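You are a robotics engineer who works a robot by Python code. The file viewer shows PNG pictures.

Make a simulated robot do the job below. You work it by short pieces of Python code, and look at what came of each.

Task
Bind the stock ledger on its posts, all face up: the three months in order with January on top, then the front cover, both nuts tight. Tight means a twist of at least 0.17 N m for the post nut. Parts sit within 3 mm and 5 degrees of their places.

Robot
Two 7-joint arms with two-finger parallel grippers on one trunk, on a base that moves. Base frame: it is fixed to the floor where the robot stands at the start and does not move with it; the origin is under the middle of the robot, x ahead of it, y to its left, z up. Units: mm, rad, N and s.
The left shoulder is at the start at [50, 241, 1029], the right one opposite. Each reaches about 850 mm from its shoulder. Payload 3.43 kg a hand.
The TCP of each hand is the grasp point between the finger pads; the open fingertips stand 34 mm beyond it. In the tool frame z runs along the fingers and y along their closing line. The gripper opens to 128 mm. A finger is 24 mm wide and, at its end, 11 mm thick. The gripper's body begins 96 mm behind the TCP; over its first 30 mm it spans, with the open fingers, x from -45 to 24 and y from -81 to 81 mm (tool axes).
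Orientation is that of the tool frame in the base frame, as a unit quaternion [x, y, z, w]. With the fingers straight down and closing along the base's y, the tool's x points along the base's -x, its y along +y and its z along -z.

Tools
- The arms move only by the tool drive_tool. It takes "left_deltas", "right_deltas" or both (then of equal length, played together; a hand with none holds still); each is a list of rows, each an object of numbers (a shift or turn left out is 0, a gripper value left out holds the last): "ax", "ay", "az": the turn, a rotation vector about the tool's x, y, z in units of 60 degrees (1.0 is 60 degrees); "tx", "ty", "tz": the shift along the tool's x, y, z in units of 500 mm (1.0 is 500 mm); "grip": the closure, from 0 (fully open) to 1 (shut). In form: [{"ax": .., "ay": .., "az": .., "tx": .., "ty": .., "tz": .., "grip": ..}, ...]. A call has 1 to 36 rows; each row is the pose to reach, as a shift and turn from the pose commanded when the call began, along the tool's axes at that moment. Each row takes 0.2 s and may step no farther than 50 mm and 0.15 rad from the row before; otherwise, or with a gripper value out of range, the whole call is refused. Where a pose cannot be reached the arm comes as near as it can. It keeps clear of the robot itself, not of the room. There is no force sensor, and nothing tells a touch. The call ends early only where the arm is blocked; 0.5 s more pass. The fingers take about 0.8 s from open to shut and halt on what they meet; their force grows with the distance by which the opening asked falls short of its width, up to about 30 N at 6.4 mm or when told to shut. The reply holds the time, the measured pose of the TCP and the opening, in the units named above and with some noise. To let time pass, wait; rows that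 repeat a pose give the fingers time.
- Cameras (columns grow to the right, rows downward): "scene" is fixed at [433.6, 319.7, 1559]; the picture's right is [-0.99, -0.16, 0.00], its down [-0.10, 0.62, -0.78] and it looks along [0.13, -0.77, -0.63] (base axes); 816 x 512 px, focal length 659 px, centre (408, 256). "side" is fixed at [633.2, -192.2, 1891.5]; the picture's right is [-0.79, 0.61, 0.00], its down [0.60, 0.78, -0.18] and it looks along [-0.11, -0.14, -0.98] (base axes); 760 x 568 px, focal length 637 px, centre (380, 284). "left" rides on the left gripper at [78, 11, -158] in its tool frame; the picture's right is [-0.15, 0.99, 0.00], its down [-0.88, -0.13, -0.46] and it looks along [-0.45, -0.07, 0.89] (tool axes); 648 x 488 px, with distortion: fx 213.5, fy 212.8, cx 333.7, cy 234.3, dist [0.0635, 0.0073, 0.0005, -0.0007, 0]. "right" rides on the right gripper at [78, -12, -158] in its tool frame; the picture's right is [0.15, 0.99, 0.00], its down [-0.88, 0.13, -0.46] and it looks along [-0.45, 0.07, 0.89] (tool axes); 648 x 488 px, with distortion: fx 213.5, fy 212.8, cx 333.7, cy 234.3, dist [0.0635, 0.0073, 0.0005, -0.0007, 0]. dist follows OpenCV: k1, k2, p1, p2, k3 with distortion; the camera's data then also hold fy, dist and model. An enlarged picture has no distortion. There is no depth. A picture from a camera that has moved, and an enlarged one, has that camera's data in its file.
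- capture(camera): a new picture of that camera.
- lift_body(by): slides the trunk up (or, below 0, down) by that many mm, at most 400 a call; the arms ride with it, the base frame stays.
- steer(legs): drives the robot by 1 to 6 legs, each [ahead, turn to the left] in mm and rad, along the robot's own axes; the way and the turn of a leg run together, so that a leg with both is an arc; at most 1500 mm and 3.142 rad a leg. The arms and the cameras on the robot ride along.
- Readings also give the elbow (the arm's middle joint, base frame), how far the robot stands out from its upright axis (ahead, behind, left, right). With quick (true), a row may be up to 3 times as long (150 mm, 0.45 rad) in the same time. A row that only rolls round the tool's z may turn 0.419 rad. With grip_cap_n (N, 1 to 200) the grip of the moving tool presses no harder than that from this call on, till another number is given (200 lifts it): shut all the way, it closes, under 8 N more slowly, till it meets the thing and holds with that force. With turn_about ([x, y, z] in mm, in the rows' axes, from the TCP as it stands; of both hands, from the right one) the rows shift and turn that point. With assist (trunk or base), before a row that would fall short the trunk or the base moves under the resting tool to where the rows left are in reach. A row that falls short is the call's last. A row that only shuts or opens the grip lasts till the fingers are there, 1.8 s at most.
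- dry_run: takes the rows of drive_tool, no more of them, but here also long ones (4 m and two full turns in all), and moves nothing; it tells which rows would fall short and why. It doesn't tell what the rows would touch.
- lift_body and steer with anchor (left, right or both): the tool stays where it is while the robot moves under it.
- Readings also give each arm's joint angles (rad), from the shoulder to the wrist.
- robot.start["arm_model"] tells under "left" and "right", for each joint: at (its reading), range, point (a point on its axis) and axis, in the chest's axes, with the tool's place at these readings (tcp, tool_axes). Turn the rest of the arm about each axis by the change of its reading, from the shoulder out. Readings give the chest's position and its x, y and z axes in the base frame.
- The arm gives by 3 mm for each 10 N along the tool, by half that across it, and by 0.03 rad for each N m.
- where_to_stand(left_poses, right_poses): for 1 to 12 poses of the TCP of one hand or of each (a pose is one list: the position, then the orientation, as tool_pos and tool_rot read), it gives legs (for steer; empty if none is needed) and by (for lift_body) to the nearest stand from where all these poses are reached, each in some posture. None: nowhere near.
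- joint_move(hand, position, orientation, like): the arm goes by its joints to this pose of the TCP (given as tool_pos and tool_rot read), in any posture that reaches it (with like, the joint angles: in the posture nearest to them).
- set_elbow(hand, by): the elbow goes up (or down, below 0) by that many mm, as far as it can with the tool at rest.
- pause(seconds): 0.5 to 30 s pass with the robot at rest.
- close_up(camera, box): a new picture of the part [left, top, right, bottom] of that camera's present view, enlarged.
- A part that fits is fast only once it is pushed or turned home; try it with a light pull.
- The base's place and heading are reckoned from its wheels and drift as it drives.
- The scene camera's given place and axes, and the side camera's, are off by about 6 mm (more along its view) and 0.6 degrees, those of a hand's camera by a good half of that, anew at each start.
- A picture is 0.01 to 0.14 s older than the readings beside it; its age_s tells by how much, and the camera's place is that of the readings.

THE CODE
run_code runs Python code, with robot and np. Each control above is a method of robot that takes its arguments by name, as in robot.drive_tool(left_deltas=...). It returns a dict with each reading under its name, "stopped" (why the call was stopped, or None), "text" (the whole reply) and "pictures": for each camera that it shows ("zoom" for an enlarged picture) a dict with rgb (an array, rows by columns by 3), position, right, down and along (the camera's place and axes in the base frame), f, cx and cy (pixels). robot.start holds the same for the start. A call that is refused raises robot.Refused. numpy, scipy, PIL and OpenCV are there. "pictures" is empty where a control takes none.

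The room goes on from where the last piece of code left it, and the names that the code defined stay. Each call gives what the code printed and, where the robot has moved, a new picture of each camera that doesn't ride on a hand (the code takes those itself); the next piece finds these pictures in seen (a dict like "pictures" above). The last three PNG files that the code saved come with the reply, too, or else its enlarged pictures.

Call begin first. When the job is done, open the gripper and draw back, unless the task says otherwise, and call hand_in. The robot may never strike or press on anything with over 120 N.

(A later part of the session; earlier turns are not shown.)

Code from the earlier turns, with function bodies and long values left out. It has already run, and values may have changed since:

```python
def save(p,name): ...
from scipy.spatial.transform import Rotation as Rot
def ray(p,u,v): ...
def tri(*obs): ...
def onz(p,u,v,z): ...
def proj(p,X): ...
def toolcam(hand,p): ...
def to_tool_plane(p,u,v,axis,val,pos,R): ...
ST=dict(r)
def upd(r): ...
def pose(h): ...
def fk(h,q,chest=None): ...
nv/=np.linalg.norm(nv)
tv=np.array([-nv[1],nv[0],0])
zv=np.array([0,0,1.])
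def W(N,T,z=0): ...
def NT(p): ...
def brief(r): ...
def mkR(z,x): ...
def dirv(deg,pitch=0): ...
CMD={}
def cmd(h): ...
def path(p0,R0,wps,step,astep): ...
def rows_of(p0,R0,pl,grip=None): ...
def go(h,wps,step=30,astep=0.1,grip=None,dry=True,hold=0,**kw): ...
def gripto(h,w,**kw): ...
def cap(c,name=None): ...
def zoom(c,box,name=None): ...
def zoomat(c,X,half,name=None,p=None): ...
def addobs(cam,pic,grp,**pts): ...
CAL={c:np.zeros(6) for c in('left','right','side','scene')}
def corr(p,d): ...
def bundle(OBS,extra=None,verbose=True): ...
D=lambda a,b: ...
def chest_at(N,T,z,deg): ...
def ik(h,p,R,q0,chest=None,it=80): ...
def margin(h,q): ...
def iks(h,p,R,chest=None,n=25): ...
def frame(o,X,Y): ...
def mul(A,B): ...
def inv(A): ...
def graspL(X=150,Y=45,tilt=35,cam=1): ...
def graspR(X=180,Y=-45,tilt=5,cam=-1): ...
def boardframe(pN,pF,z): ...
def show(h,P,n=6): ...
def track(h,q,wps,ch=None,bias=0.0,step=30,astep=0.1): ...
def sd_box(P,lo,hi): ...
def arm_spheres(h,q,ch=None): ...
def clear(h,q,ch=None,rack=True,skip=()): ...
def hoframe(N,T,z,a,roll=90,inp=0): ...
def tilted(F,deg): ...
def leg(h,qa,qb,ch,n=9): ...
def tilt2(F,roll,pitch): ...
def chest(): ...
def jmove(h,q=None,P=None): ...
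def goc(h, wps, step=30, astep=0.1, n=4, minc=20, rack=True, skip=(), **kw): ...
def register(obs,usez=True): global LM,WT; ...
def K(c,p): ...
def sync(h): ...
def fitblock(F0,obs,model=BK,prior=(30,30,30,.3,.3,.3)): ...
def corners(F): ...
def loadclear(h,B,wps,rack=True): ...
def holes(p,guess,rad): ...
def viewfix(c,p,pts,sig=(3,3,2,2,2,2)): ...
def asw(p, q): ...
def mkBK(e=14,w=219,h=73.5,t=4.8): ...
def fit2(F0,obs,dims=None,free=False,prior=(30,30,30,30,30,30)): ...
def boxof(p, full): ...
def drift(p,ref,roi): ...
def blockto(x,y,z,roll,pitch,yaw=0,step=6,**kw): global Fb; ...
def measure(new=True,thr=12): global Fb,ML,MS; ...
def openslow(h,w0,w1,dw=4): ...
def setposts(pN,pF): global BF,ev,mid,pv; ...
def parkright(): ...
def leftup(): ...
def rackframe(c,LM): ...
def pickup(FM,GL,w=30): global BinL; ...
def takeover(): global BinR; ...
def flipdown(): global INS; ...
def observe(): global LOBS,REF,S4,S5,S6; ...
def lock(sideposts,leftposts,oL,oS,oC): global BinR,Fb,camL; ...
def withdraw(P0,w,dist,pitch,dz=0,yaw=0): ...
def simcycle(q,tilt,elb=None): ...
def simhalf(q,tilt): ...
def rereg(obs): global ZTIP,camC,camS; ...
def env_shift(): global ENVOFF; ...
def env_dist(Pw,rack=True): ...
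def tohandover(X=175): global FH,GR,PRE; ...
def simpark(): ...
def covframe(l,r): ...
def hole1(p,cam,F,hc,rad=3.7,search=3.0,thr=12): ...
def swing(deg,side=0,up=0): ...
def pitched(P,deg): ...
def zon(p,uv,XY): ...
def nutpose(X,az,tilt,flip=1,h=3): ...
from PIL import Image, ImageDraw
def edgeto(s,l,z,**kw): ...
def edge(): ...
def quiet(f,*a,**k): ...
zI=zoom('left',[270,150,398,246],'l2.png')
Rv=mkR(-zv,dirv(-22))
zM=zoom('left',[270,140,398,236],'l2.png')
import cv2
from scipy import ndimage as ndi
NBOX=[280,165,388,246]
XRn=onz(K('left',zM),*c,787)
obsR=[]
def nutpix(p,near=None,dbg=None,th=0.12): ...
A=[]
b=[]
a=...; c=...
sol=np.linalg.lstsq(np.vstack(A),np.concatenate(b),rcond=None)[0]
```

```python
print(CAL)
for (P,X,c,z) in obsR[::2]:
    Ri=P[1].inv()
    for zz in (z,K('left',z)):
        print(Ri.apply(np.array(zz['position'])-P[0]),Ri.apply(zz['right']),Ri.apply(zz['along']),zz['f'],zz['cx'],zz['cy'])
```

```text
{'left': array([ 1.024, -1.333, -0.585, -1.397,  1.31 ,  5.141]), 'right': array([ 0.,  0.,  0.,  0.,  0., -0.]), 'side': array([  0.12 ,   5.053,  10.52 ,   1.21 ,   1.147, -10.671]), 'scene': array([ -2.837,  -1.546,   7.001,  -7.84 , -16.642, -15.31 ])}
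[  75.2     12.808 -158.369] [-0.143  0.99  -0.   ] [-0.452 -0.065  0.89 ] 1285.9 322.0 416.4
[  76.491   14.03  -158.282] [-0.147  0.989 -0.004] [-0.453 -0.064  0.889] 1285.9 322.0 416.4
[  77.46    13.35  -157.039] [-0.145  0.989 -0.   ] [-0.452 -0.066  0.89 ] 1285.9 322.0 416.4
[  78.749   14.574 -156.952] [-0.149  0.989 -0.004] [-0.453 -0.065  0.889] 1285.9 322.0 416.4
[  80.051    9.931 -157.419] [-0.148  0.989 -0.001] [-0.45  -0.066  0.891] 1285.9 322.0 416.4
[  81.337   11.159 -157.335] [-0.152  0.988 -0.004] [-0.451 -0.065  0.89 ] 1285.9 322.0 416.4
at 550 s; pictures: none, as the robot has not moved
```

```python
ps_=[];Ms=[]
for (P,X,c,z) in obsR[::2]:
    zz=K('left',z);Ri=P[1].inv();ps_.append(Ri.apply(zz['position']-P[0]));Ms.append(Rot.from_matrix(np.stack([Ri.apply(zz[k]) for k in('right','down','along')],1)).as_quat())
TCpos=(ps_[0]+ps_[2])/2;TCM=Rot.from_quat(Ms).mean().as_matrix();print(TCpos,TCM.T)
def tcam(z):
    o=dict(z);o['position']=TCpos.copy();o['right'],o['down'],o['along']=TCM.T;return o
A=[];b=[]
for k,(P,X,c,z) in enumerate(obsR[::2]):
    c,a=nutpix(z);l=onz(tcam(z),*c,P[0][2]-786.5);X=P[0]+P[1].apply(l);print(l,NT(X))
    A.append(np.hstack([np.eye(2),P[1].as_matrix()[:2,:2]]));b.append(X[:2])
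sol=np.linalg.lstsq(np.vstack(A),np.concatenate(b),rcond=None)[0];print(NT([*sol[:2],0]),sol[2:],np.vstack(A)@sol-np.concatenate(b))
c,a=nutpix(zI,th=0.2);print('held nut',onz(tcam(zI),*c,30))
```

```text
[  78.914   12.594 -157.808] [[-0.149  0.989 -0.004]
 [-0.879 -0.135 -0.457]
 [-0.453 -0.065  0.889]]
[ 0.347 -1.258 55.9  ] [ 858.417 -269.477  786.502]
[-1.269 -1.31  55.6  ] [ 859.24  -269.178  786.499]
[-1.757  1.414 55.4  ] [ 859.428 -269.893  786.503]
[ 858.95  -269.684    0.   ] [-0.557 -0.026] [ 0.035  0.017 -0.052  0.018  0.017 -0.035]
held nut [-3.327  0.066 30.   ]
at 550 s; pictures: none, as the robot has not moved
```

```python
TCpos=TCpos-np.array([*sol[2:],0]);XRn=np.array([*sol[:2],0])
Rv=cmd('left')[1]
def servo(h,p,R,tol=0.35,n=4,xy=True,**kw):
    # command, then take up what the readings show to be left over (sideways only)
    off=SOFF.get(h,np.zeros(3))
    for i in range(n):
        quiet(go,h,(p+off,R),**kw);e=pose(h)[0]-p
        if np.linalg.norm(e[:2])<tol: break
        off=off-np.array([e[0],e[1],0])*0.8
    SOFF[h]=off;return e
SOFF={}
gripto('left',35)
for z in(832,825,822,820.5,819,817.5,816):
    quiet(go,'left',(XRn+zv*z,Rv),step=8);e=pose('left')[0]-(XRn+zv*z);print(z,NT(e))
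    if e[2]>1.2 and z<823: break
zfl=pose('left')[0][2];print('floor touch at',zfl)
zN=zoom('left',NBOX,'l1.png')
```

```text
left width 35.3 None
832 [ 0.215  0.187 -0.7  ]
825 [-0.484 -1.438 -1.8  ]
822 [ 0.736 -0.689 -2.   ]
820.5 [-0.678  0.614  0.2  ]
819 [-0.062 -0.229 -0.4  ]
817.5 [ 0.126 -0.162  1.1  ]
816 [ 0.065 -0.29   2.6  ]
floor touch at 818.6
at 555 s; pictures: scene, side, l1.png
```

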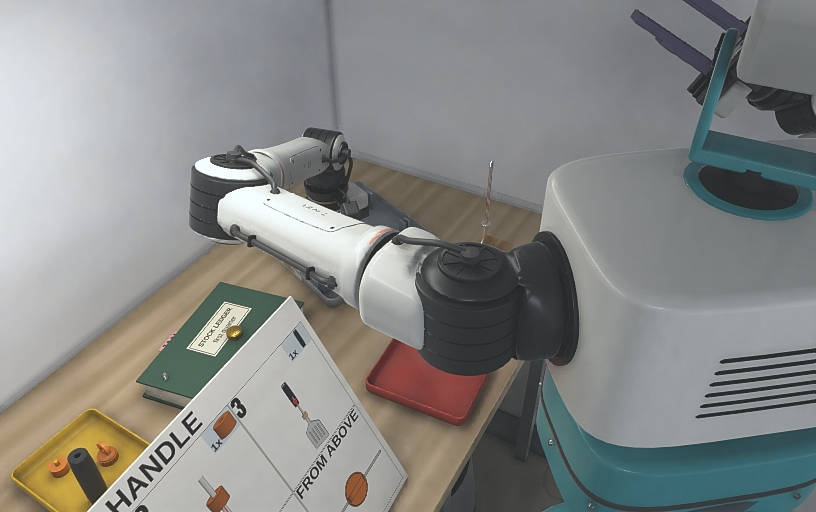

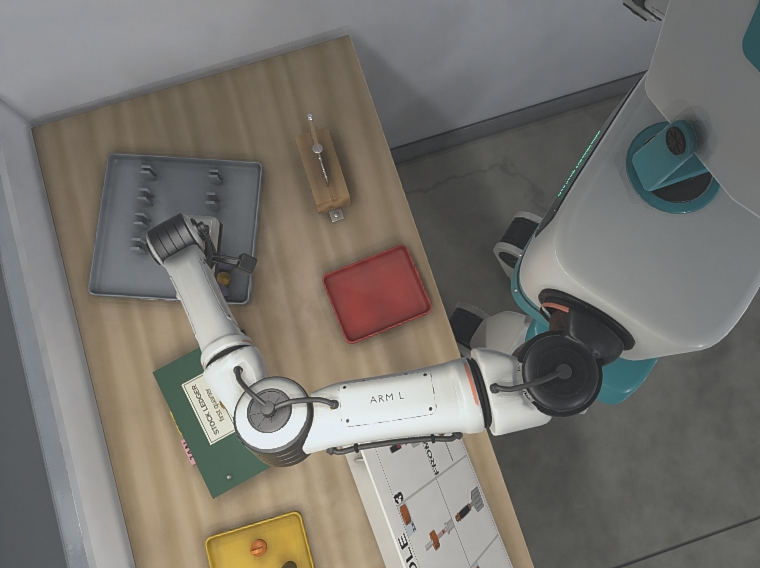

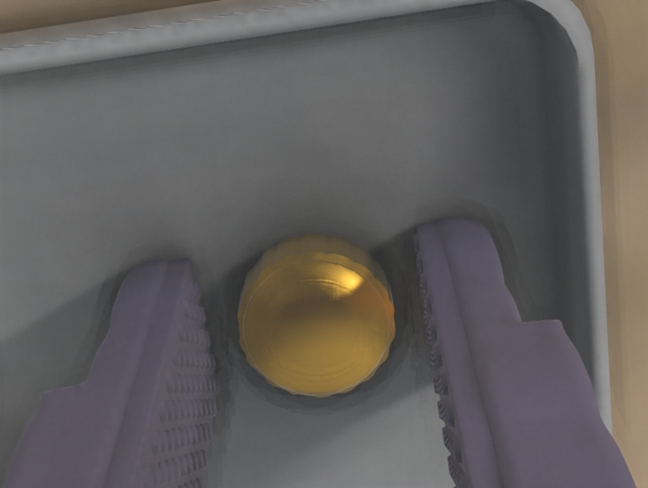

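```python
for i in range(3):
    e=servo('left',XRn+zv*821.2,Rv);P=pose('left');z=zoom('left',NBOX);c,a=nutpix(z);l=onz(tcam(z),*c,P[0][2]-786.5);print(NT(e),l,P[0][2])
    if abs(l[0])<0.4 and abs(e[2])<0.8: break
gripto('left',0,grip_cap_n=20);upd(robot.pause(seconds=1.2));P=pose('left');print(ST['left_grip_width'],NT(P[0]),P[1].apply([0,0,1]))
HB=P[0][2]-781.5   # nut bottom below the TCP, in the map's heights
z=zoom('left',NBOX,'l1.png');c,a=nutpix(z);print(HB,c,onz(tcam(z),*c,HB-5))
go('left',(XRn+zv*900,Rv),step=15)
z=zoom('left',NBOX);c,a=nutpix(z,dbg='l2.png');print(c,a,onz(tcam(z),*c,HB-5))
```

```text
[-0.157 -0.262 -0.7  ] [ 0.567 -0.225 34.   ] 820.5
[-0.107  0.498  0.9  ] [-0.074 -0.591 35.6  ] 822.1
[-0.268  0.653 -1.6  ] [ 1.213  0.148 33.1  ] 819.6
left width 24.1 None
24.1 [ 858.87  -268.964  820.6  ] [ 0.  0. -1.]
39.10000000000002 [314.269 311.224] [ 0.846  0.247 34.1  ]
left at [ 859.392 -269.841  899.   ] err [ 0.442 -0.156 -1.   ] [-0. -0.  0.] grip 24.1 elbow [ 784.626   15.762 1185.1  ] q [1.656, 0.857, -1.831, 1.347, -1.471, 1.393, -2.142]
[313.484 309.885] 18443.5 [ 1.095  0.158 34.1  ]
at 562 s; pictures: scene, side, l1.png, l2.png
```

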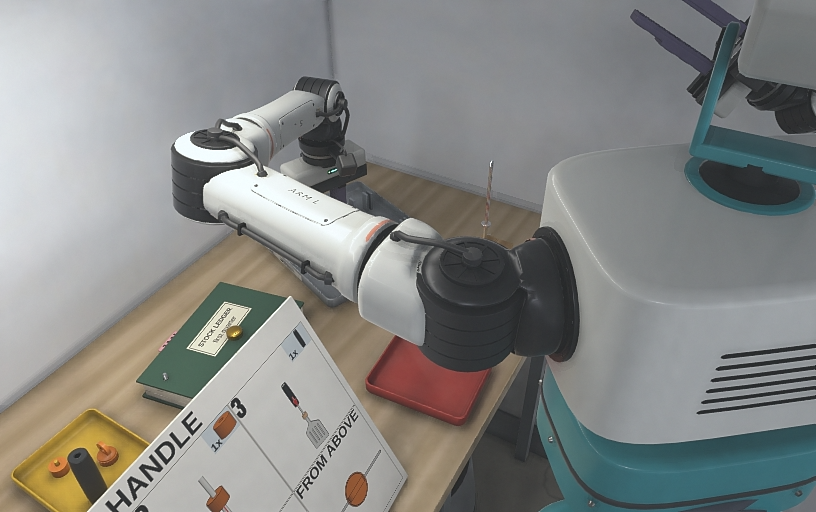

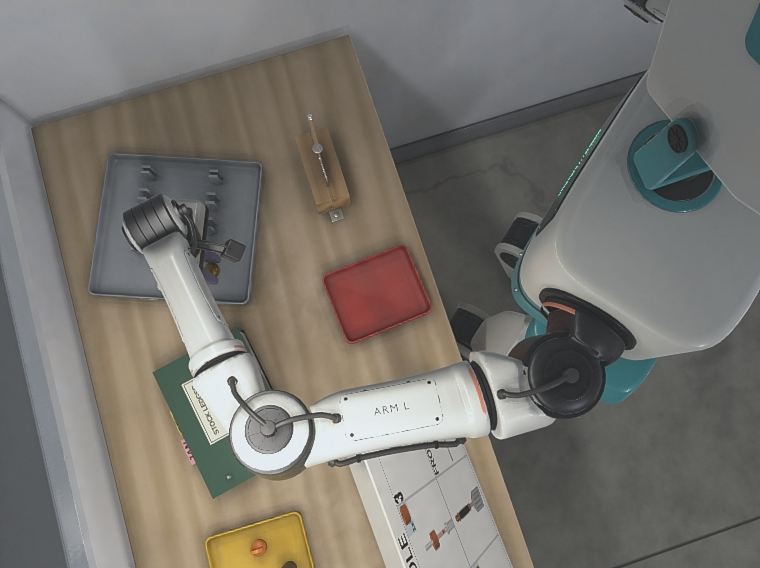

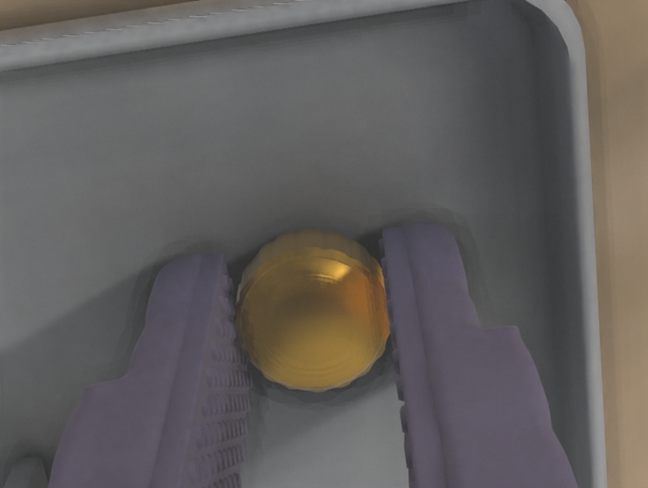

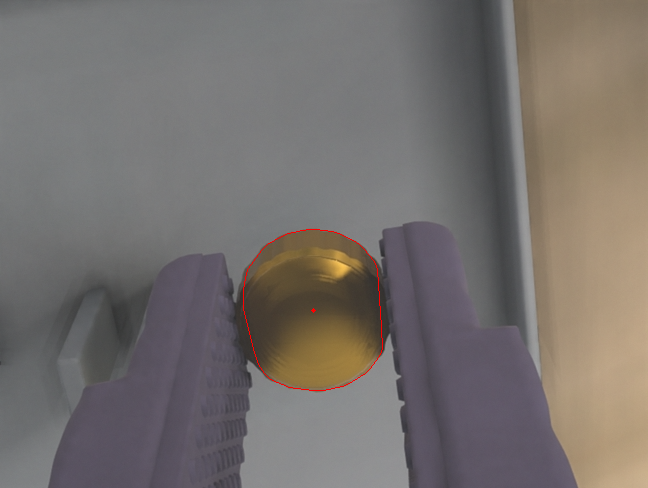

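```python
NUT=np.array([0.9,0.2,HB])
goc('left',(W(850,-265,1030),Rv),step=30,rack=False)
q0=np.array(ST['left_joint angles'])
print([clear('left',q0,chest_at(254,-56,ST['chest position'][2],h),False) for h in(-52,-45,-38,-31,-25)])
print([clear('right',ST['right_joint angles'],chest_at(254,-56,ST['chest position'][2],h),False) for h in(-52,-45,-38,-31,-25)])
```

```text
left at [ 849.956 -263.84  1028.1  ] err [-0.044  1.16  -1.9  ] grip 24.1 elbow [ 779.604   27.881 1230.5  ] q [1.862, 0.869, -1.731, 1.367, -1.4, 1.669, -2.124] worst (106, 'sign', 'upper')
[(113, 'sign', 'upper'), (117, 'sign', 'upper'), (115, 'sign', 'elbow'), (112, 'sign', 'elbow'), (114, 'sign', 'elbow')]
[(81, 'wallR', 'cam'), (88, 'wallR', 'elbow'), (72, 'wallR', 'elbow'), (62, 'wallR', 'elbow'), (59, 'wallR', 'elbow')]
at 564 s; pictures: scene, side
```

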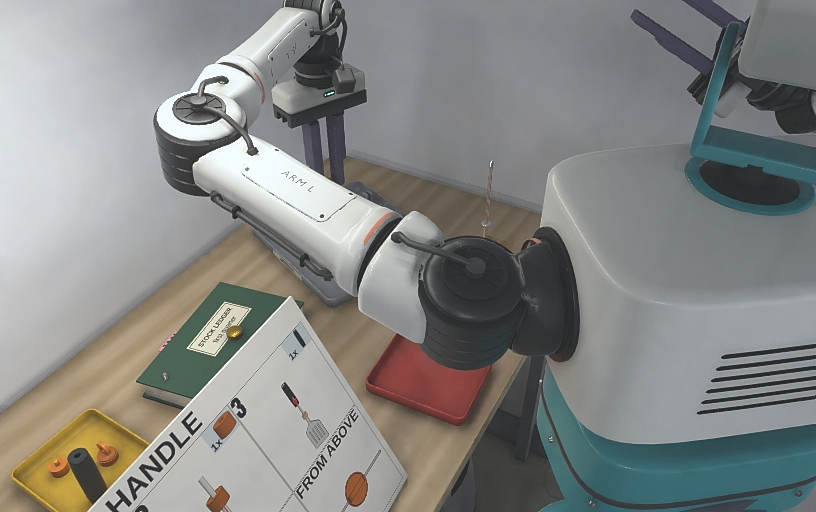

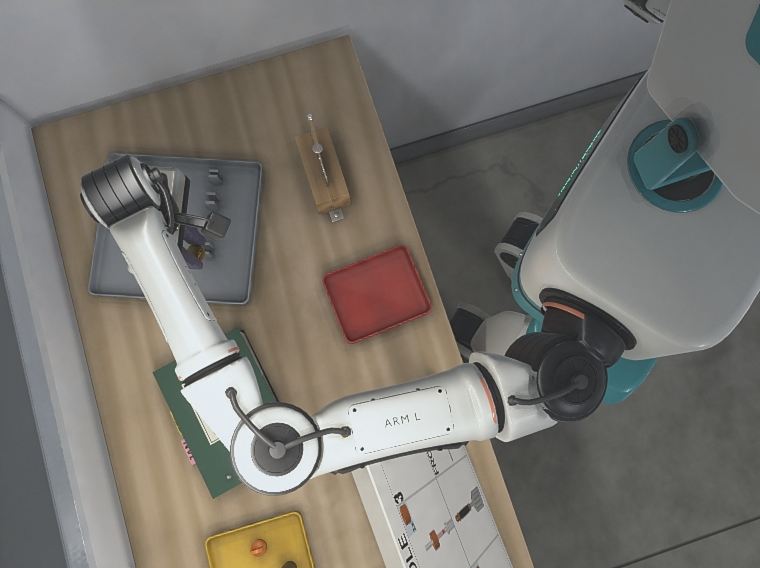

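```python
r=upd(robot.steer(legs=[[0,0.47]]));brief(r);CMD.clear();SOFF.clear();sync('left')
p,R=cmd('left');print(np.degrees(np.arctan2(R.apply([1,0,0])@tv,R.apply([1,0,0])@nv)))
# roll back (anticlockwise) to have room for a long clockwise turn
def Raz(az): return mkR(-zv,dirv(az))
def rollto(h,p,az0,az1,**kw):
    n=int(np.ceil(abs(az1-az0)/60));return go(h,[(p,Raz(az0+(az1-az0)*i/n)) for i in range(1,n+1)],astep=0.3,**kw)
pm=W(885,40,1030)
go('left',(pm,Raz(185)))
rollto('left',pm,185,460)
goc('left',(W(893,46,930),Raz(100)),rack=False)
zP=zoom('left',[214,120,454,300],'l1.png')
```

```text
stopped: None | clock 566.3 | base [219.8, -138.3, -0.774] chest [222.1, -137.8, 1172.1]
left NT [ 878.335   28.491 1027.6  ] grip 24.1 elbow [ 685.978  253.374 1232.3  ] q [1.862, 0.867, -1.731, 1.367, -1.401, 1.67, -2.122]
right NT [ 572.066 -290.174 1288.1  ] grip 35.8 elbow [ 243.727 -518.11   961.   ] q [0.487, 0.641, -0.204, 2.269, -0.92, 0.494, 0.834]
-174.91407726237244
left at [ 887.075   40.38  1032.   ] err [2.075 0.38  2.   ] [ 0.     0.002 -0.003] grip 24.1 elbow [ 681.595  259.78  1228.1  ] q [1.864, 0.883, -1.728, 1.34, -1.407, 1.681, -2.162]
Traceback (most recent call last):
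  File "code141", line 9, in <module>
    rollto('left',pm,185,460)
    ~~~~~~^^^^^^^^^^^^^^^^^^^
  File "code141", line 6, in rollto
    n=int(np.ceil(abs(az1-az0)/60));return go(h,[(p,Raz(az0+(az1-az0)*i/n)) for i in range(1,n+1)],astep=0.3,**kw)
                                           ~~^^^^^^^^^^^^^^^^^^^^^^^^^^^^^^^^^^^^^^^^^^^^^^^^^^^^^^^^^^^^^^^^^^^^^
  File "code8", line 34, in go
    if 'every row is in reach' not in d['text']: raise RuntimeError('DRY: '+d['text'])
                                                 ^^^^^^^^^^^^^^^^^^^^^^^^^^^^^^^^^^^^^
RuntimeError: DRY: left hand would fall short: row 14, 15, 16, 17, 18, 19, 20 (row 14: joint 7 at its end (1 is at the shoulder); short by 1.0 mm and 2.059 rad; another posture of the arm reaches the last pose; with assist the robot looks for a place from which the rows are in reach)
at 567 s; pictures: scene, side
```

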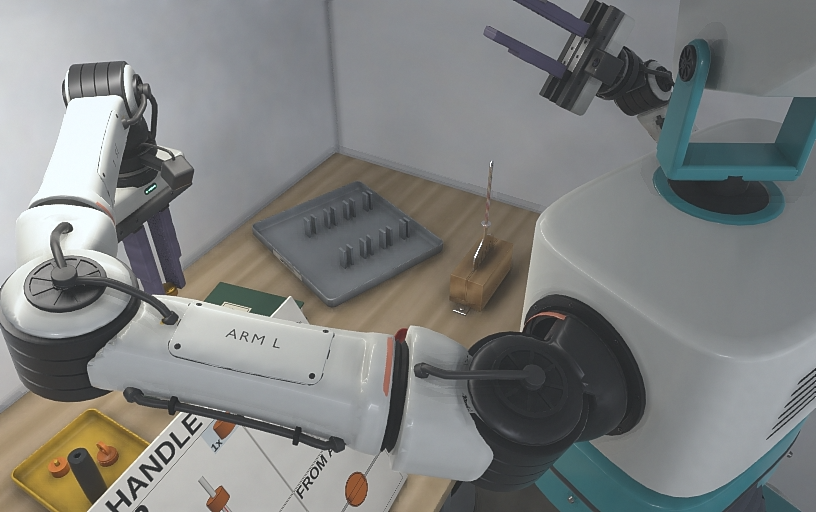

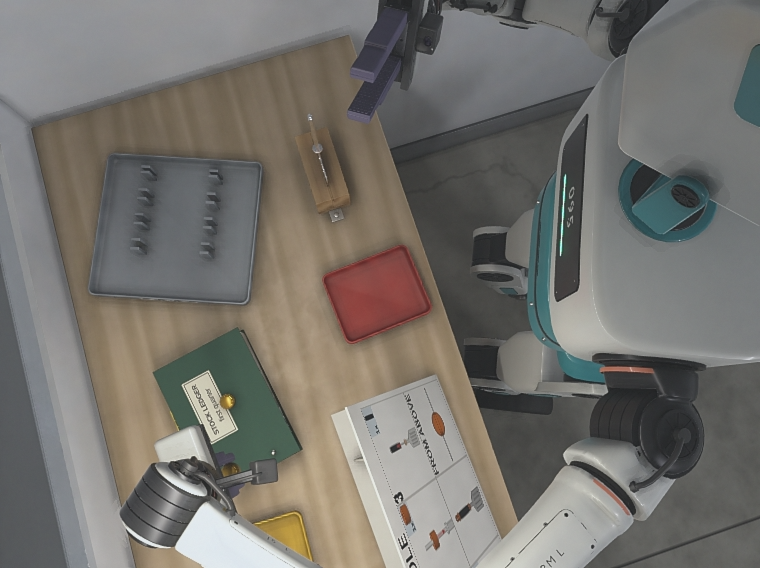

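```python
def rollto(h,p,az0,az1,**kw):
    n=int(np.ceil(abs(az1-az0)/150))
    for i in range(1,n+1): r=go(h,(p,Raz(az0+(az1-az0)*i/n)),astep=0.3,**kw)
    return r
rollto('left',pm,185,460)
goc('left',(W(893,46,930),Raz(100)),rack=False)
zP=zoom('left',[214,120,454,300],'l1.png')
```

```text
left at [ 885.91    41.878 1030.6  ] err [0.91  1.878 0.6  ] [0.001 0.006 0.   ] grip 24.1 elbow [ 682.132  261.56  1242.1  ] q [1.923, 0.88, -1.826, 1.351, -1.361, 1.635, 0.232]
left at [ 886.476   40.275 1030.5  ] err [1.476 0.275 0.5  ] [-0.003  0.     0.004] grip 24.1 elbow [ 683.22   259.081 1254.7  ] q [1.995, 0.862, -1.946, 1.346, -1.299, 1.585, 2.615]
left at [896.077  46.422 931.5  ] err [3.077 0.422 1.5  ] grip 24.1 elbow [ 685.933  257.706 1217.9  ] q [1.843, 0.871, -2.019, 1.354, -1.347, 1.375, 2.601] worst (103, 'sign', 'elbow')
at 572 s; pictures: scene, side, l1.png
```

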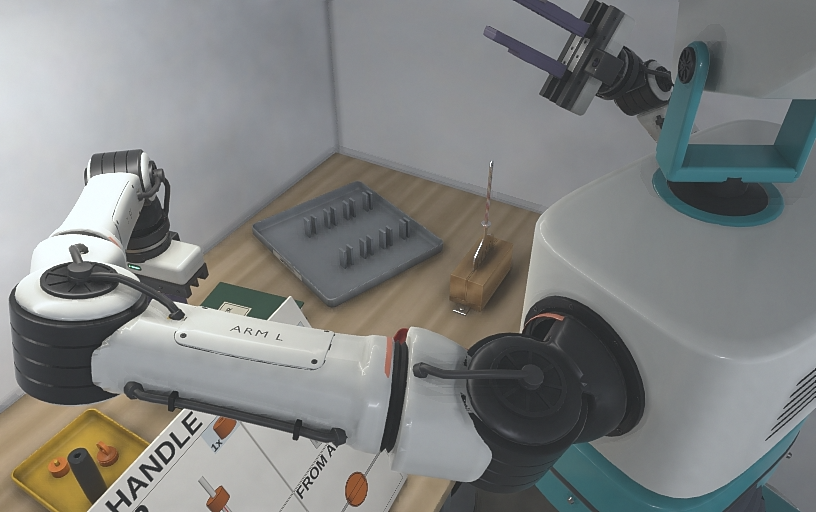

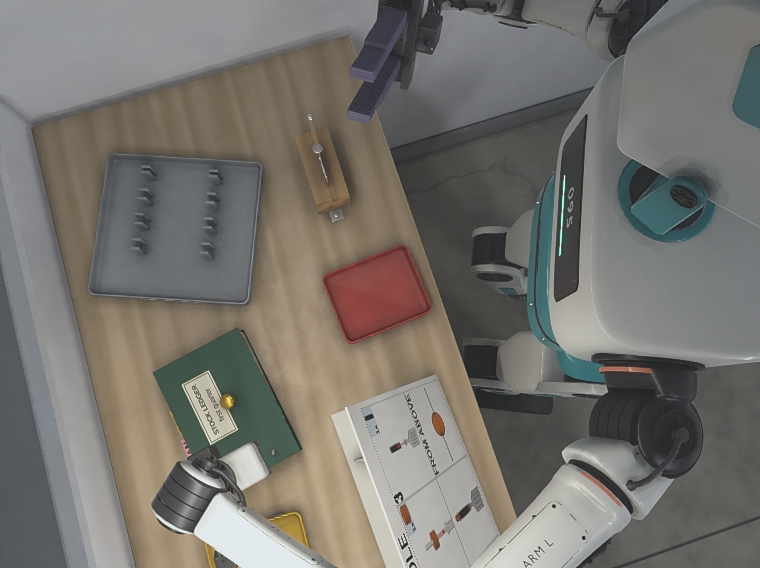

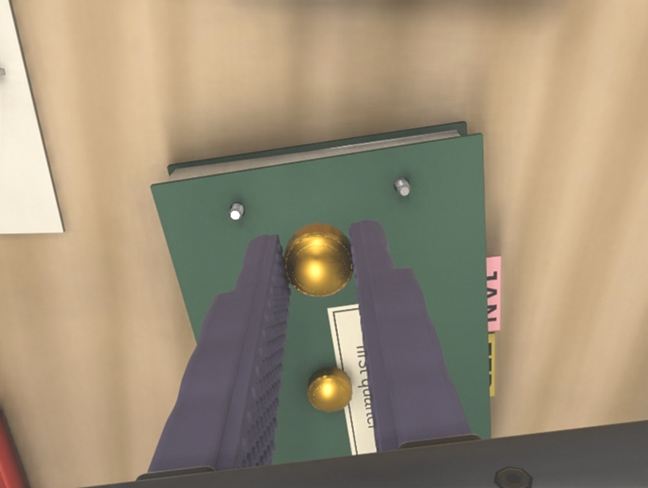

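```python
def wcam(z,P):
    o=tcam(z);o['position']=P[0]+P[1].apply(TCpos)
    for k in('right','down','along'): o[k]=P[1].apply(o[k])
    return o
P=pose('left');w=wcam(zP,P)
PN=onz(w,236,213,826);PF=onz(w,403,189,826);print(NT(PN),NT(PF),np.linalg.norm(PN-PF))
def over(X,zb,az): R=Raz(az);return (np.array([X[0],X[1],zb])-R.apply(NUT),R)
def lookat(X,name,half=40):
    z0=cap('left');P=pose('left');u,v=proj(wcam(z0,P),X)[0];hw=half*648/488
    z=zoom('left',[u-hw,v-half,u+hw,v+half]);P=pose('left');w=wcam(z,P);uv=proj(w,X)[0]
    c=np.round(uv).astype(int);crop=z['rgb'][c[1]-60:c[1]+60,c[0]-80:c[0]+80]
    im=Image.fromarray(crop).resize((640,480),Image.BICUBIC);d=ImageDraw.Draw(im);a=(uv-c+[80,60]+0.5)*4
    d.line([a[0]-6,a[1],a[0]+6,a[1]],fill='red');d.line([a[0],a[1]-6,a[0],a[1]+6],fill='red');im.save(name)
    print(name,'mark',a.round(1));return dict(w=w,c=c,P=P,z=z)
def px(o,u,v): return (np.array([u,v])/4-0.5-[80,60]+o['c'])
go('left',over(PF,826+40,100),step=15)
oF1=lookat(PF,'l1.png');oN1=lookat(PN,'l2.png')
```

```text
[857.295  40.615 826.   ] [934.417  53.55  826.   ] 78.19892304317759
left at [936.763  52.836 906.   ] err [2.387 0.207 0.9  ] [-0.002 -0.004  0.004] grip 24.1 elbow [ 700.182  228.165 1201.   ] q [1.74, 0.778, -2.002, 1.096, -1.314, 1.351, 2.442]
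l1.png mark [320.4 241.1]
l2.png mark [320.7 241.2]
at 573 s; pictures: scene, side, l1.png, l2.png
```

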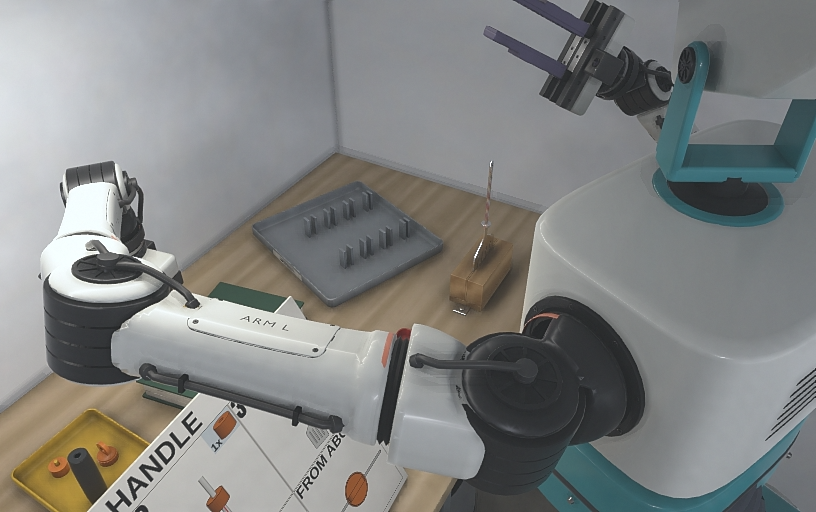

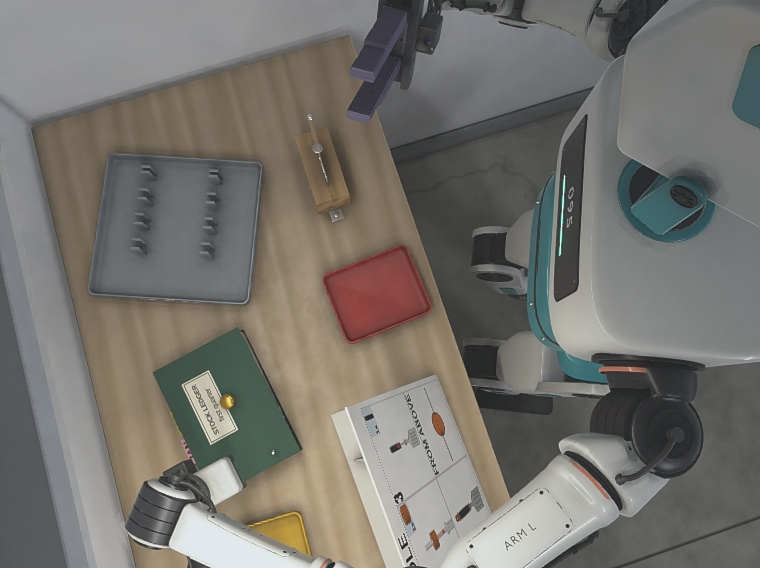

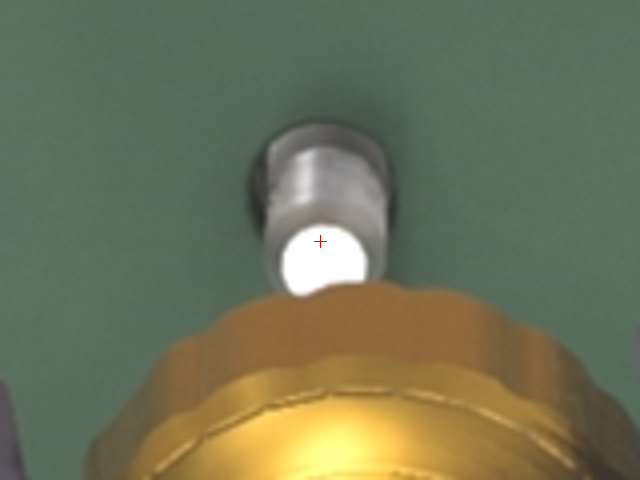

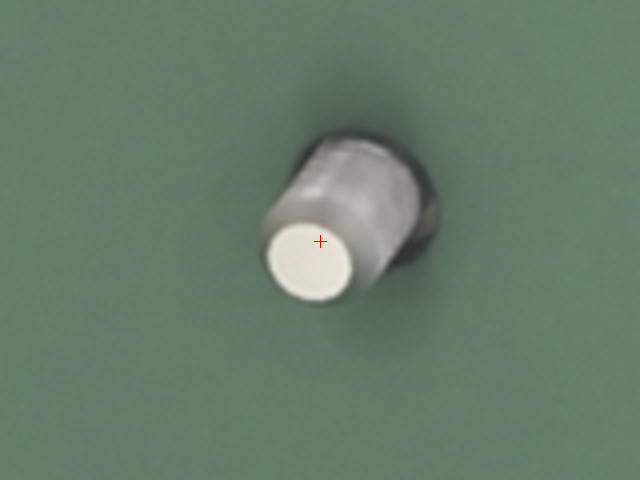

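```python
oF1['uv']=px(oF1,325,264);oN1['uv']=px(oN1,309.5,262)
PF=onz(oF1['w'],*oF1['uv'],826);PN=onz(oN1['w'],*oN1['uv'],826);print(NT(PN),NT(PF),np.linalg.norm(PN-PF))
p,_=over(PF,826+44,100)
rollto('left',p,100,-80)
oF2=lookat(PF,'l1.png');oN2=lookat(PN,'l2.png')
```

```text
[856.618  39.527 826.   ] [934.653  52.416 826.   ] 79.09170809356688
left at [935.627  50.95  910.5  ] err [ 1.015 -0.545  1.4  ] [-0.004  0.    -0.001] grip 24.1 elbow [ 698.54   231.615 1190.7  ] q [1.712, 0.791, -1.923, 1.103, -1.365, 1.389, 0.89]
left at [936.603  51.188 911.5  ] err [ 1.991 -0.306  2.4  ] [-0.001  0.004 -0.001] grip 24.1 elbow [ 700.315  231.393 1187.8  ] q [1.649, 0.799, -1.824, 1.096, -1.428, 1.419, -0.677]
l1.png mark [320.5 242.4]
l2.png mark [320.3 243.4]
at 577 s; pictures: scene, side, l1.png, l2.png
```

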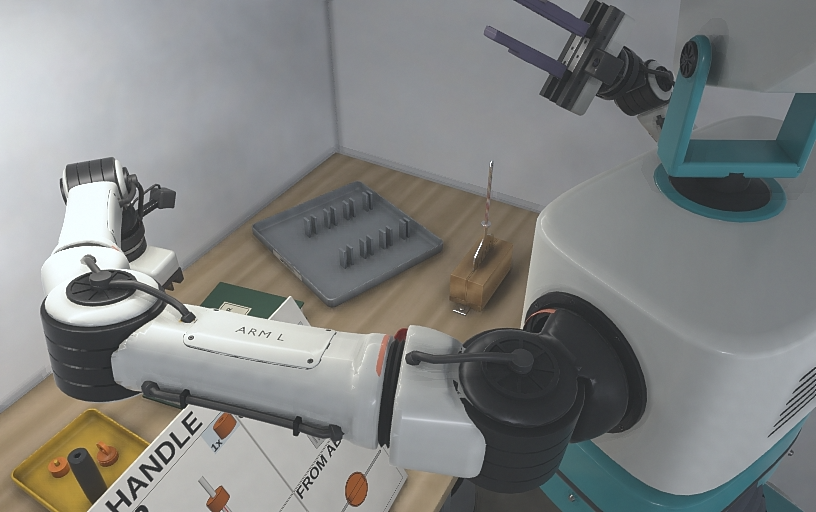

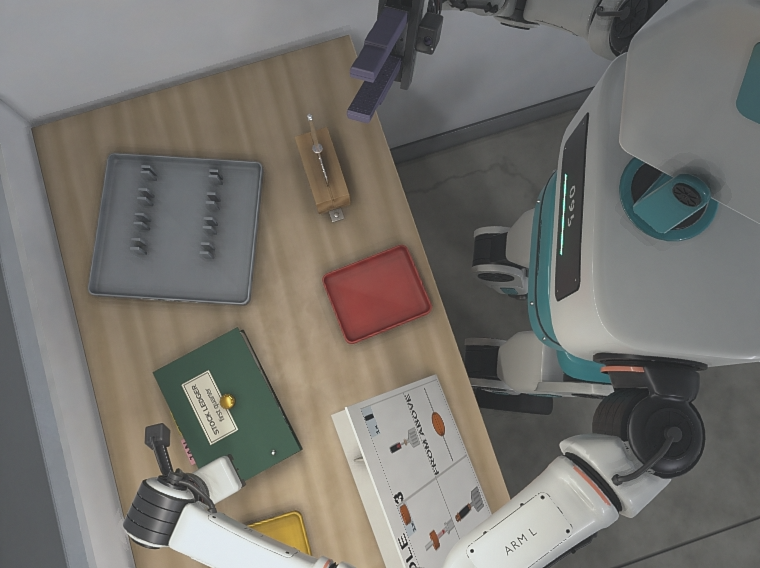

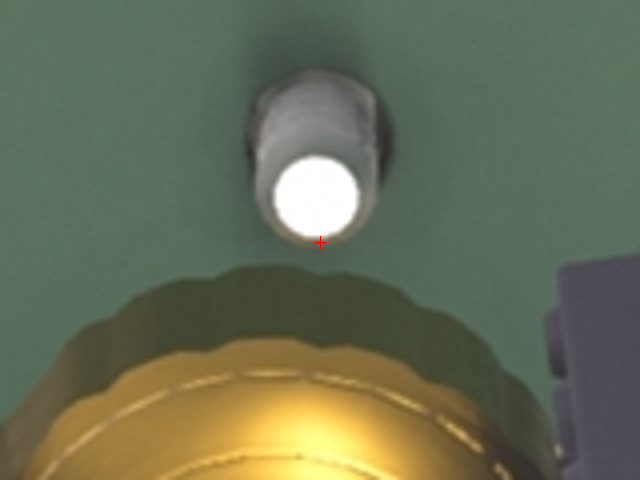

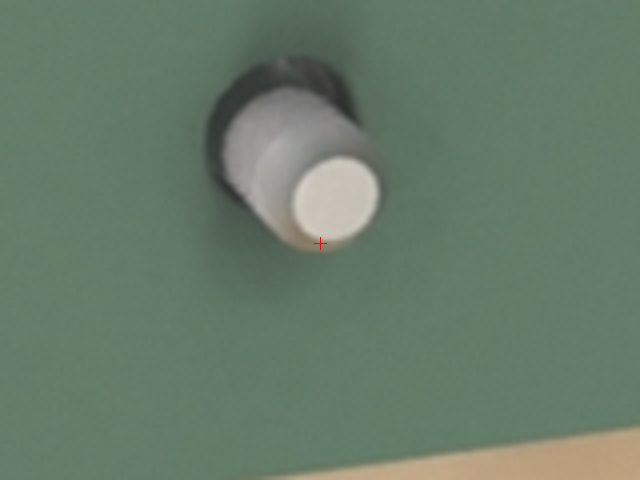

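```python
oF2['uv']=px(oF2,317,197);oN2['uv']=px(oN2,336,198.5)
for a,b in((oF1,oF2),(oN1,oN2)):
    X,e=tri((a['w'],*a['uv']),(b['w'],*b['uv']));print(NT(X),e,NT(onz(a['w'],*a['uv'],826)),NT(onz(b['w'],*b['uv'],826)))
PF,_=tri((oF1['w'],*oF1['uv']),(oF2['w'],*oF2['uv']));PN,_=tri((oN1['w'],*oN1['uv']),(oN2['w'],*oN2['uv']));print(np.linalg.norm(PN-PF))
z=zoom('left',NBOX);c,a=nutpix(z,dbg='l2.png',th=0.2);print(c,a,onz(tcam(z),*c,HB-5))
```

```text
[934.74   51.237 822.558] [0.1, 0.1] [934.653  52.416 826.   ] [934.882  50.126 826.   ]
[855.342  38.207 822.739] [0.2, 0.2] [856.618  39.527 826.   ] [856.241  37.34  826.   ]
80.46030136566074
[313.318 318.774] 17025.5 [-0.431 -0.105 34.1  ]
at 577 s; pictures: l2.png
```

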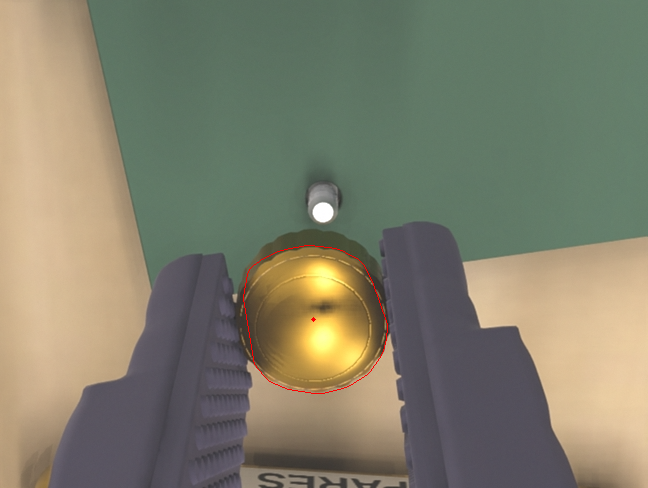

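```python
NUT=np.array([0.0,0.1,HB])
p,_=over(PF,826+44,100)
rollto('left',p,-80,100)
SOFF.clear()
print(NT(servo('left',*over(PF,838,100),step=15)),SOFF)
print(NT(servo('left',*over(PF,830,100),step=8)),SOFF)
o3=lookat(PN,'l2.png');z=zoom('left',NBOX,'l1.png')
```

```text
left at [936.769  50.717 911.8  ] err [ 2.128 -0.503  2.7  ] [-0.002  0.     0.001] grip 24.1 elbow [ 699.178  231.31  1194.5  ] q [1.716, 0.789, -1.927, 1.098, -1.36, 1.391, 0.881]
left at [936.608  52.675 910.1  ] err [1.967 1.456 1.   ] [-0.006  0.     0.002] grip 24.1 elbow [ 701.447  228.187 1204.3  ] q [1.724, 0.78, -1.972, 1.101, -1.342, 1.36, 2.457]
[0.758 0.074 1.7  ] {'left': array([-1.965,  0.584,  0.   ])}
[0.164 1.455 2.   ] {'left': array([-1.29 , -0.033,  0.   ])}
l2.png mark [322.4 240.1]
at 584 s; pictures: scene, side, l2.png, l1.png
```

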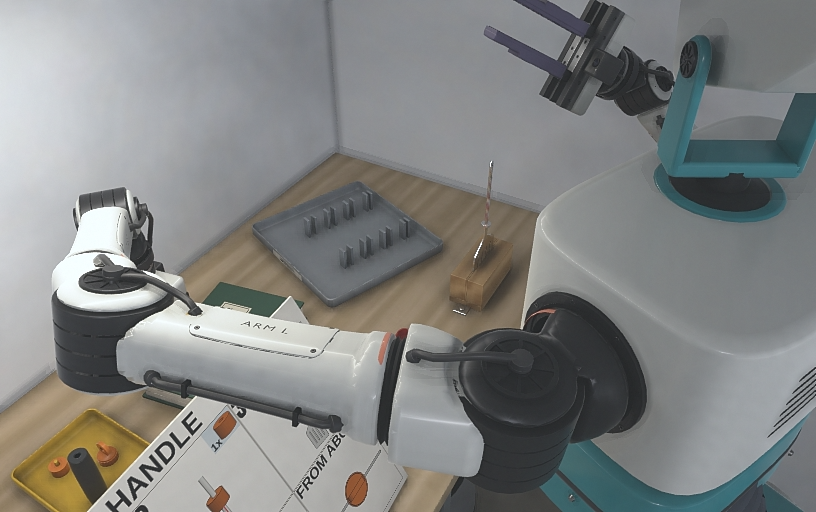

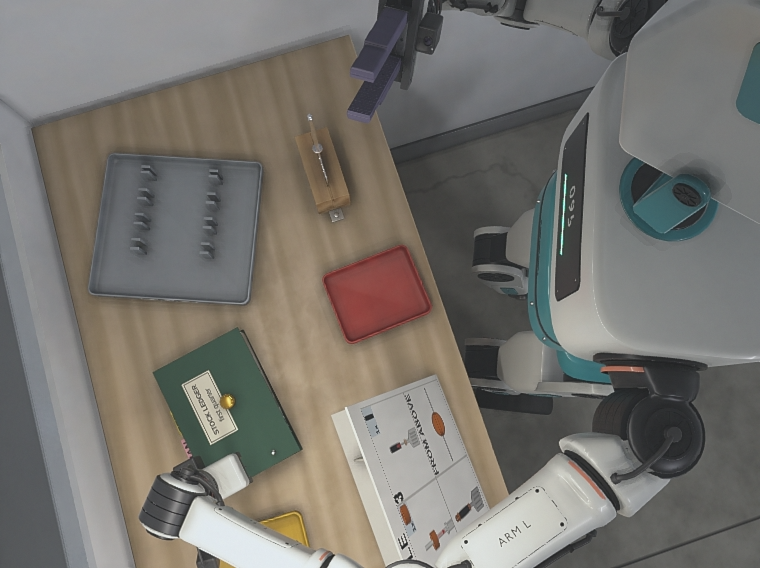

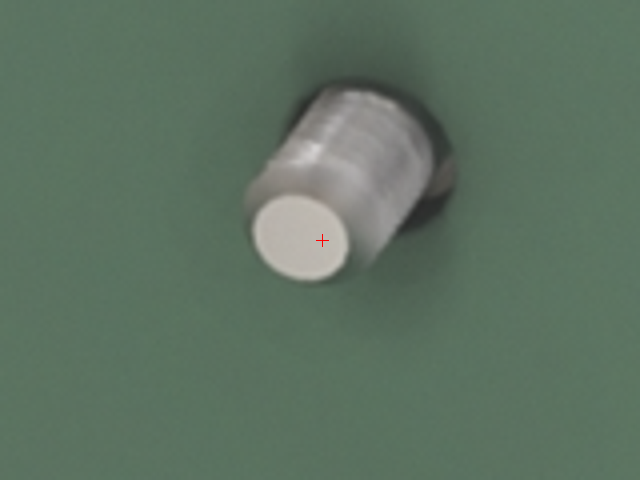

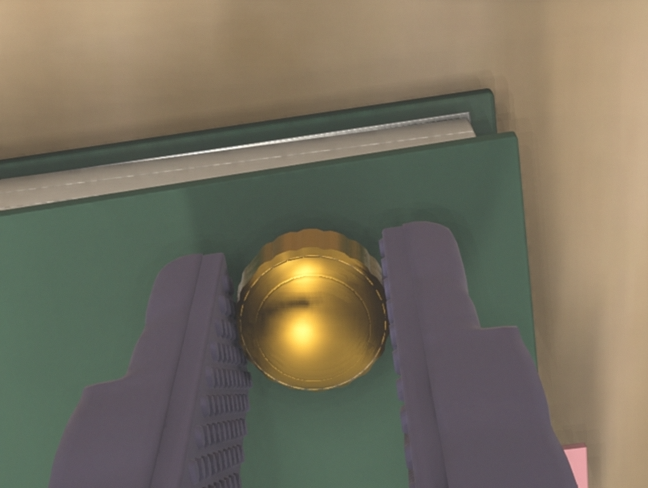

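```python
PBOXN=None
z0=cap('left');P=pose('left');u,v=proj(wcam(z0,P),PN)[0];PBOXN=[round(u-54),round(v-40),round(u-54)+108,round(v-40)+81]
zr=zoom('left',PBOXN);P=pose('left');uv0=proj(wcam(zr,P),PN)[0]+np.array([300.5-322.4,238-240.1])/4
ci=np.round(uv0).astype(int);tpl=zr['rgb'][ci[1]-45:ci[1]+20,ci[0]-20:ci[0]+45].copy();toff=uv0-(ci-[20,45])
def findtip(z,tpl,toff):
    m=cv2.matchTemplate(z['rgb'],tpl,cv2.TM_CCOEFF_NORMED);_,s,_,(x,y)=cv2.minMaxLoc(m)
    dx=0.5*(m[y,x-1]-m[y,x+1])/(m[y,x-1]-2*m[y,x]+m[y,x+1]);dy=0.5*(m[y-1,x]-m[y+1,x])/(m[y-1,x]-2*m[y,x]+m[y+1,x])
    return np.array([x+dx,y+dy])+toff,s
tgt=over(PF,830,100)
for i in range(7):
    if i: quiet(go,'left',(tgt[0]+SOFF['left'],tgt[1]))
    z=zoom('left',PBOXN);P=pose('left');uv,s=findtip(z,tpl,toff)
    print(NT(P[0]-tgt[0]).round(1),(tgt[1].inv()*P[1]).as_rotvec().round(4),'pix',uv.round(1),round(s,2),'pred',proj(wcam(z,P),PN)[0].round(1),'ideal',proj(wcam(z,tgt),PN)[0].round(1))
```

```text
[0.2 1.5 2. ] [-0.006  0.001  0.004] pix [311.7 239.9] 1.0 pred [317.2 240.4] ideal [315.  234.6]
[0.  1.3 1.9] [-0.006  0.001  0.004] pix [311.6 238.7] 1.0 pred [317.7 239.8] ideal [315.  234.6]
[-0.1  1.2  1.9] [-0.006  0.001  0.004] pix [311.9 238.5] 0.99 pred [318.  239.2] ideal [315.  234.6]
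[-0.1  1.2  1.9] [-0.006  0.001  0.006] pix [311.9 238.5] 0.99 pred [318.4 240.3] ideal [315.  234.6]
[0.  1.2 1.9] [-0.006  0.001  0.004] pix [311.8 238.4] 0.99 pred [317.5 239.3] ideal [315.  234.6]
[0.  1.2 1.9] [-0.006  0.001  0.004] pix [311.8 238.5] 0.99 pred [317.5 239.3] ideal [315.  234.6]
[0.  1.2 1.9] [-0.006  0.001  0.004] pix [311.8 238.6] 0.99 pred [317.5 239.3] ideal [315.  234.6]
at 586 s; pictures: scene, side, 1329_zoom.png, 1332_zoom.png, 1335_zoom.png
```

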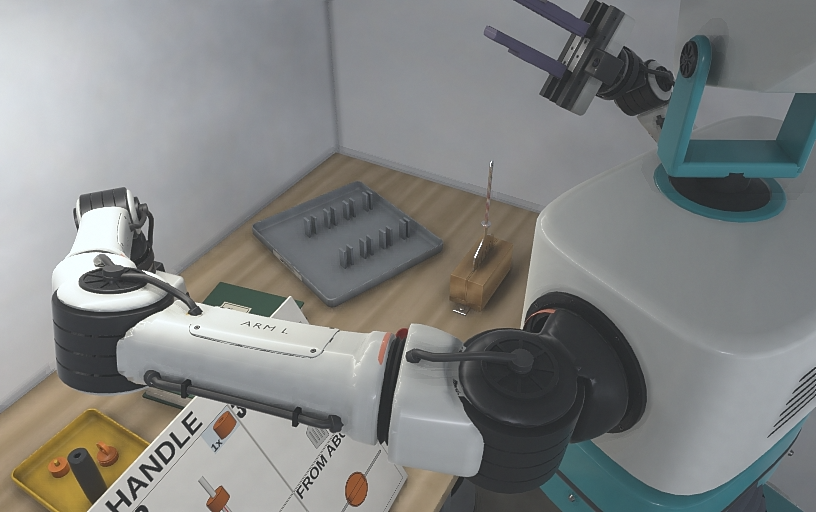

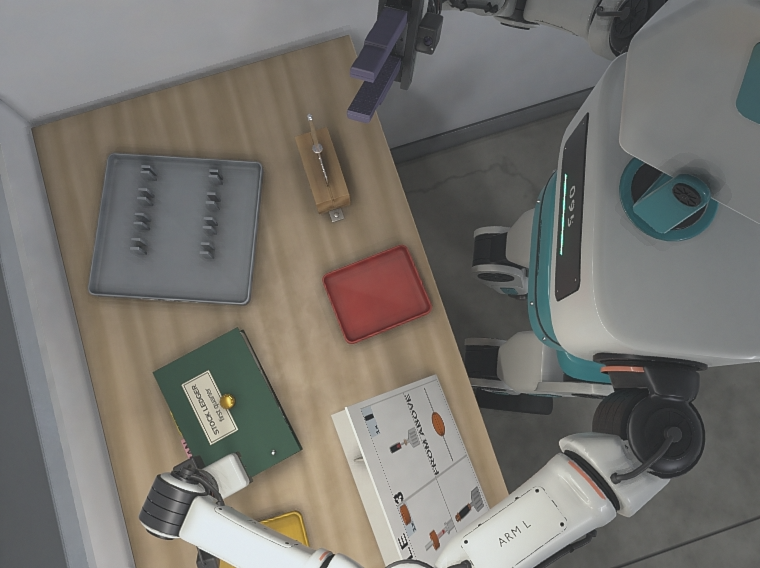

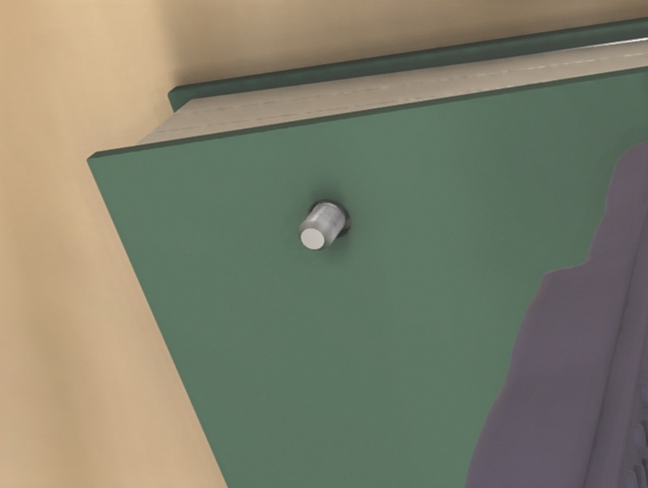

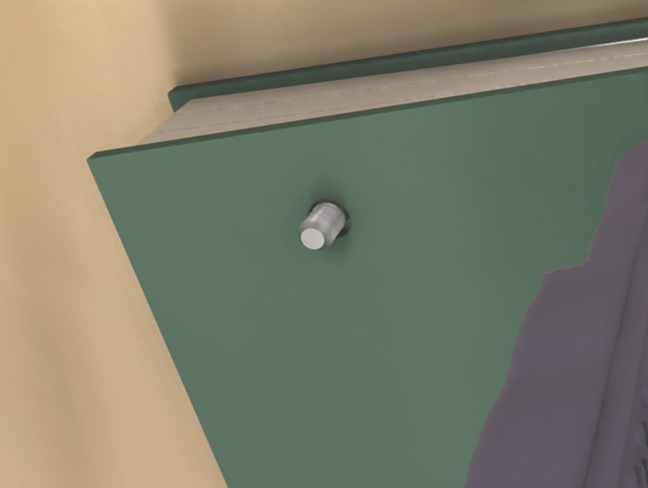

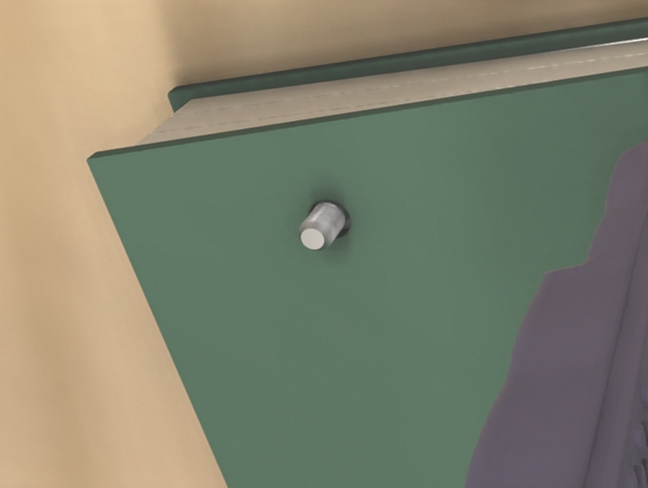

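```python
def nutpos():
    p,R=pose('left');return p+R.apply(NUT)
def descend(X,az,z0,z1,dz=1.25,lag=3.6,fb_until=824.5,gain=0.6):
    z=z0
    while z>=z1:
        p,R=over(X,z,az);quiet(go,'left',(p+SOFF['left'],R),dry=False);n=nutpos();e=n-np.array([X[0],X[1],z])
        print(z,'nut bottom',n[2].round(1),'err',NT(e).round(1))
        if n[2]>fb_until: SOFF['left']=SOFF['left']-gain*np.array([e[0],e[1],0])
        if e[2]>lag: break
        z-=dz
    return z
SOFF['left']=SOFF['left']+W(0,-0.8,0)
zc=descend(PF,100,829,812)
z=zoom('left',NBOX,'l1.png');z2=zoom('left',PBOXN,'l2.png')
```

```text
829 nut bottom 831.0 err [1.  0.4 2. ]
827.75 nut bottom 829.4 err [ 0.5 -0.1  1.7]
826.5 nut bottom 827.1 err [ 0.3 -1.   0.6]
825.25 nut bottom 825.3 err [-0.1  0.6  0.1]
824.0 nut bottom 823.9 err [-0.9 -1.3 -0.1]
822.75 nut bottom 823.7 err [-1.4 -1.3  1. ]
821.5 nut bottom 822.9 err [-0.3  0.2  1.4]
820.25 nut bottom 821.8 err [-0.9 -1.1  1.6]
819.0 nut bottom 820.9 err [0.3 0.7 1.9]
817.75 nut bottom 820.1 err [-0.1  0.3  2.4]
816.5 nut bottom 820.1 err [-0.1  0.2  3.6]
at 591 s; pictures: scene, side, l1.png, l2.png
```

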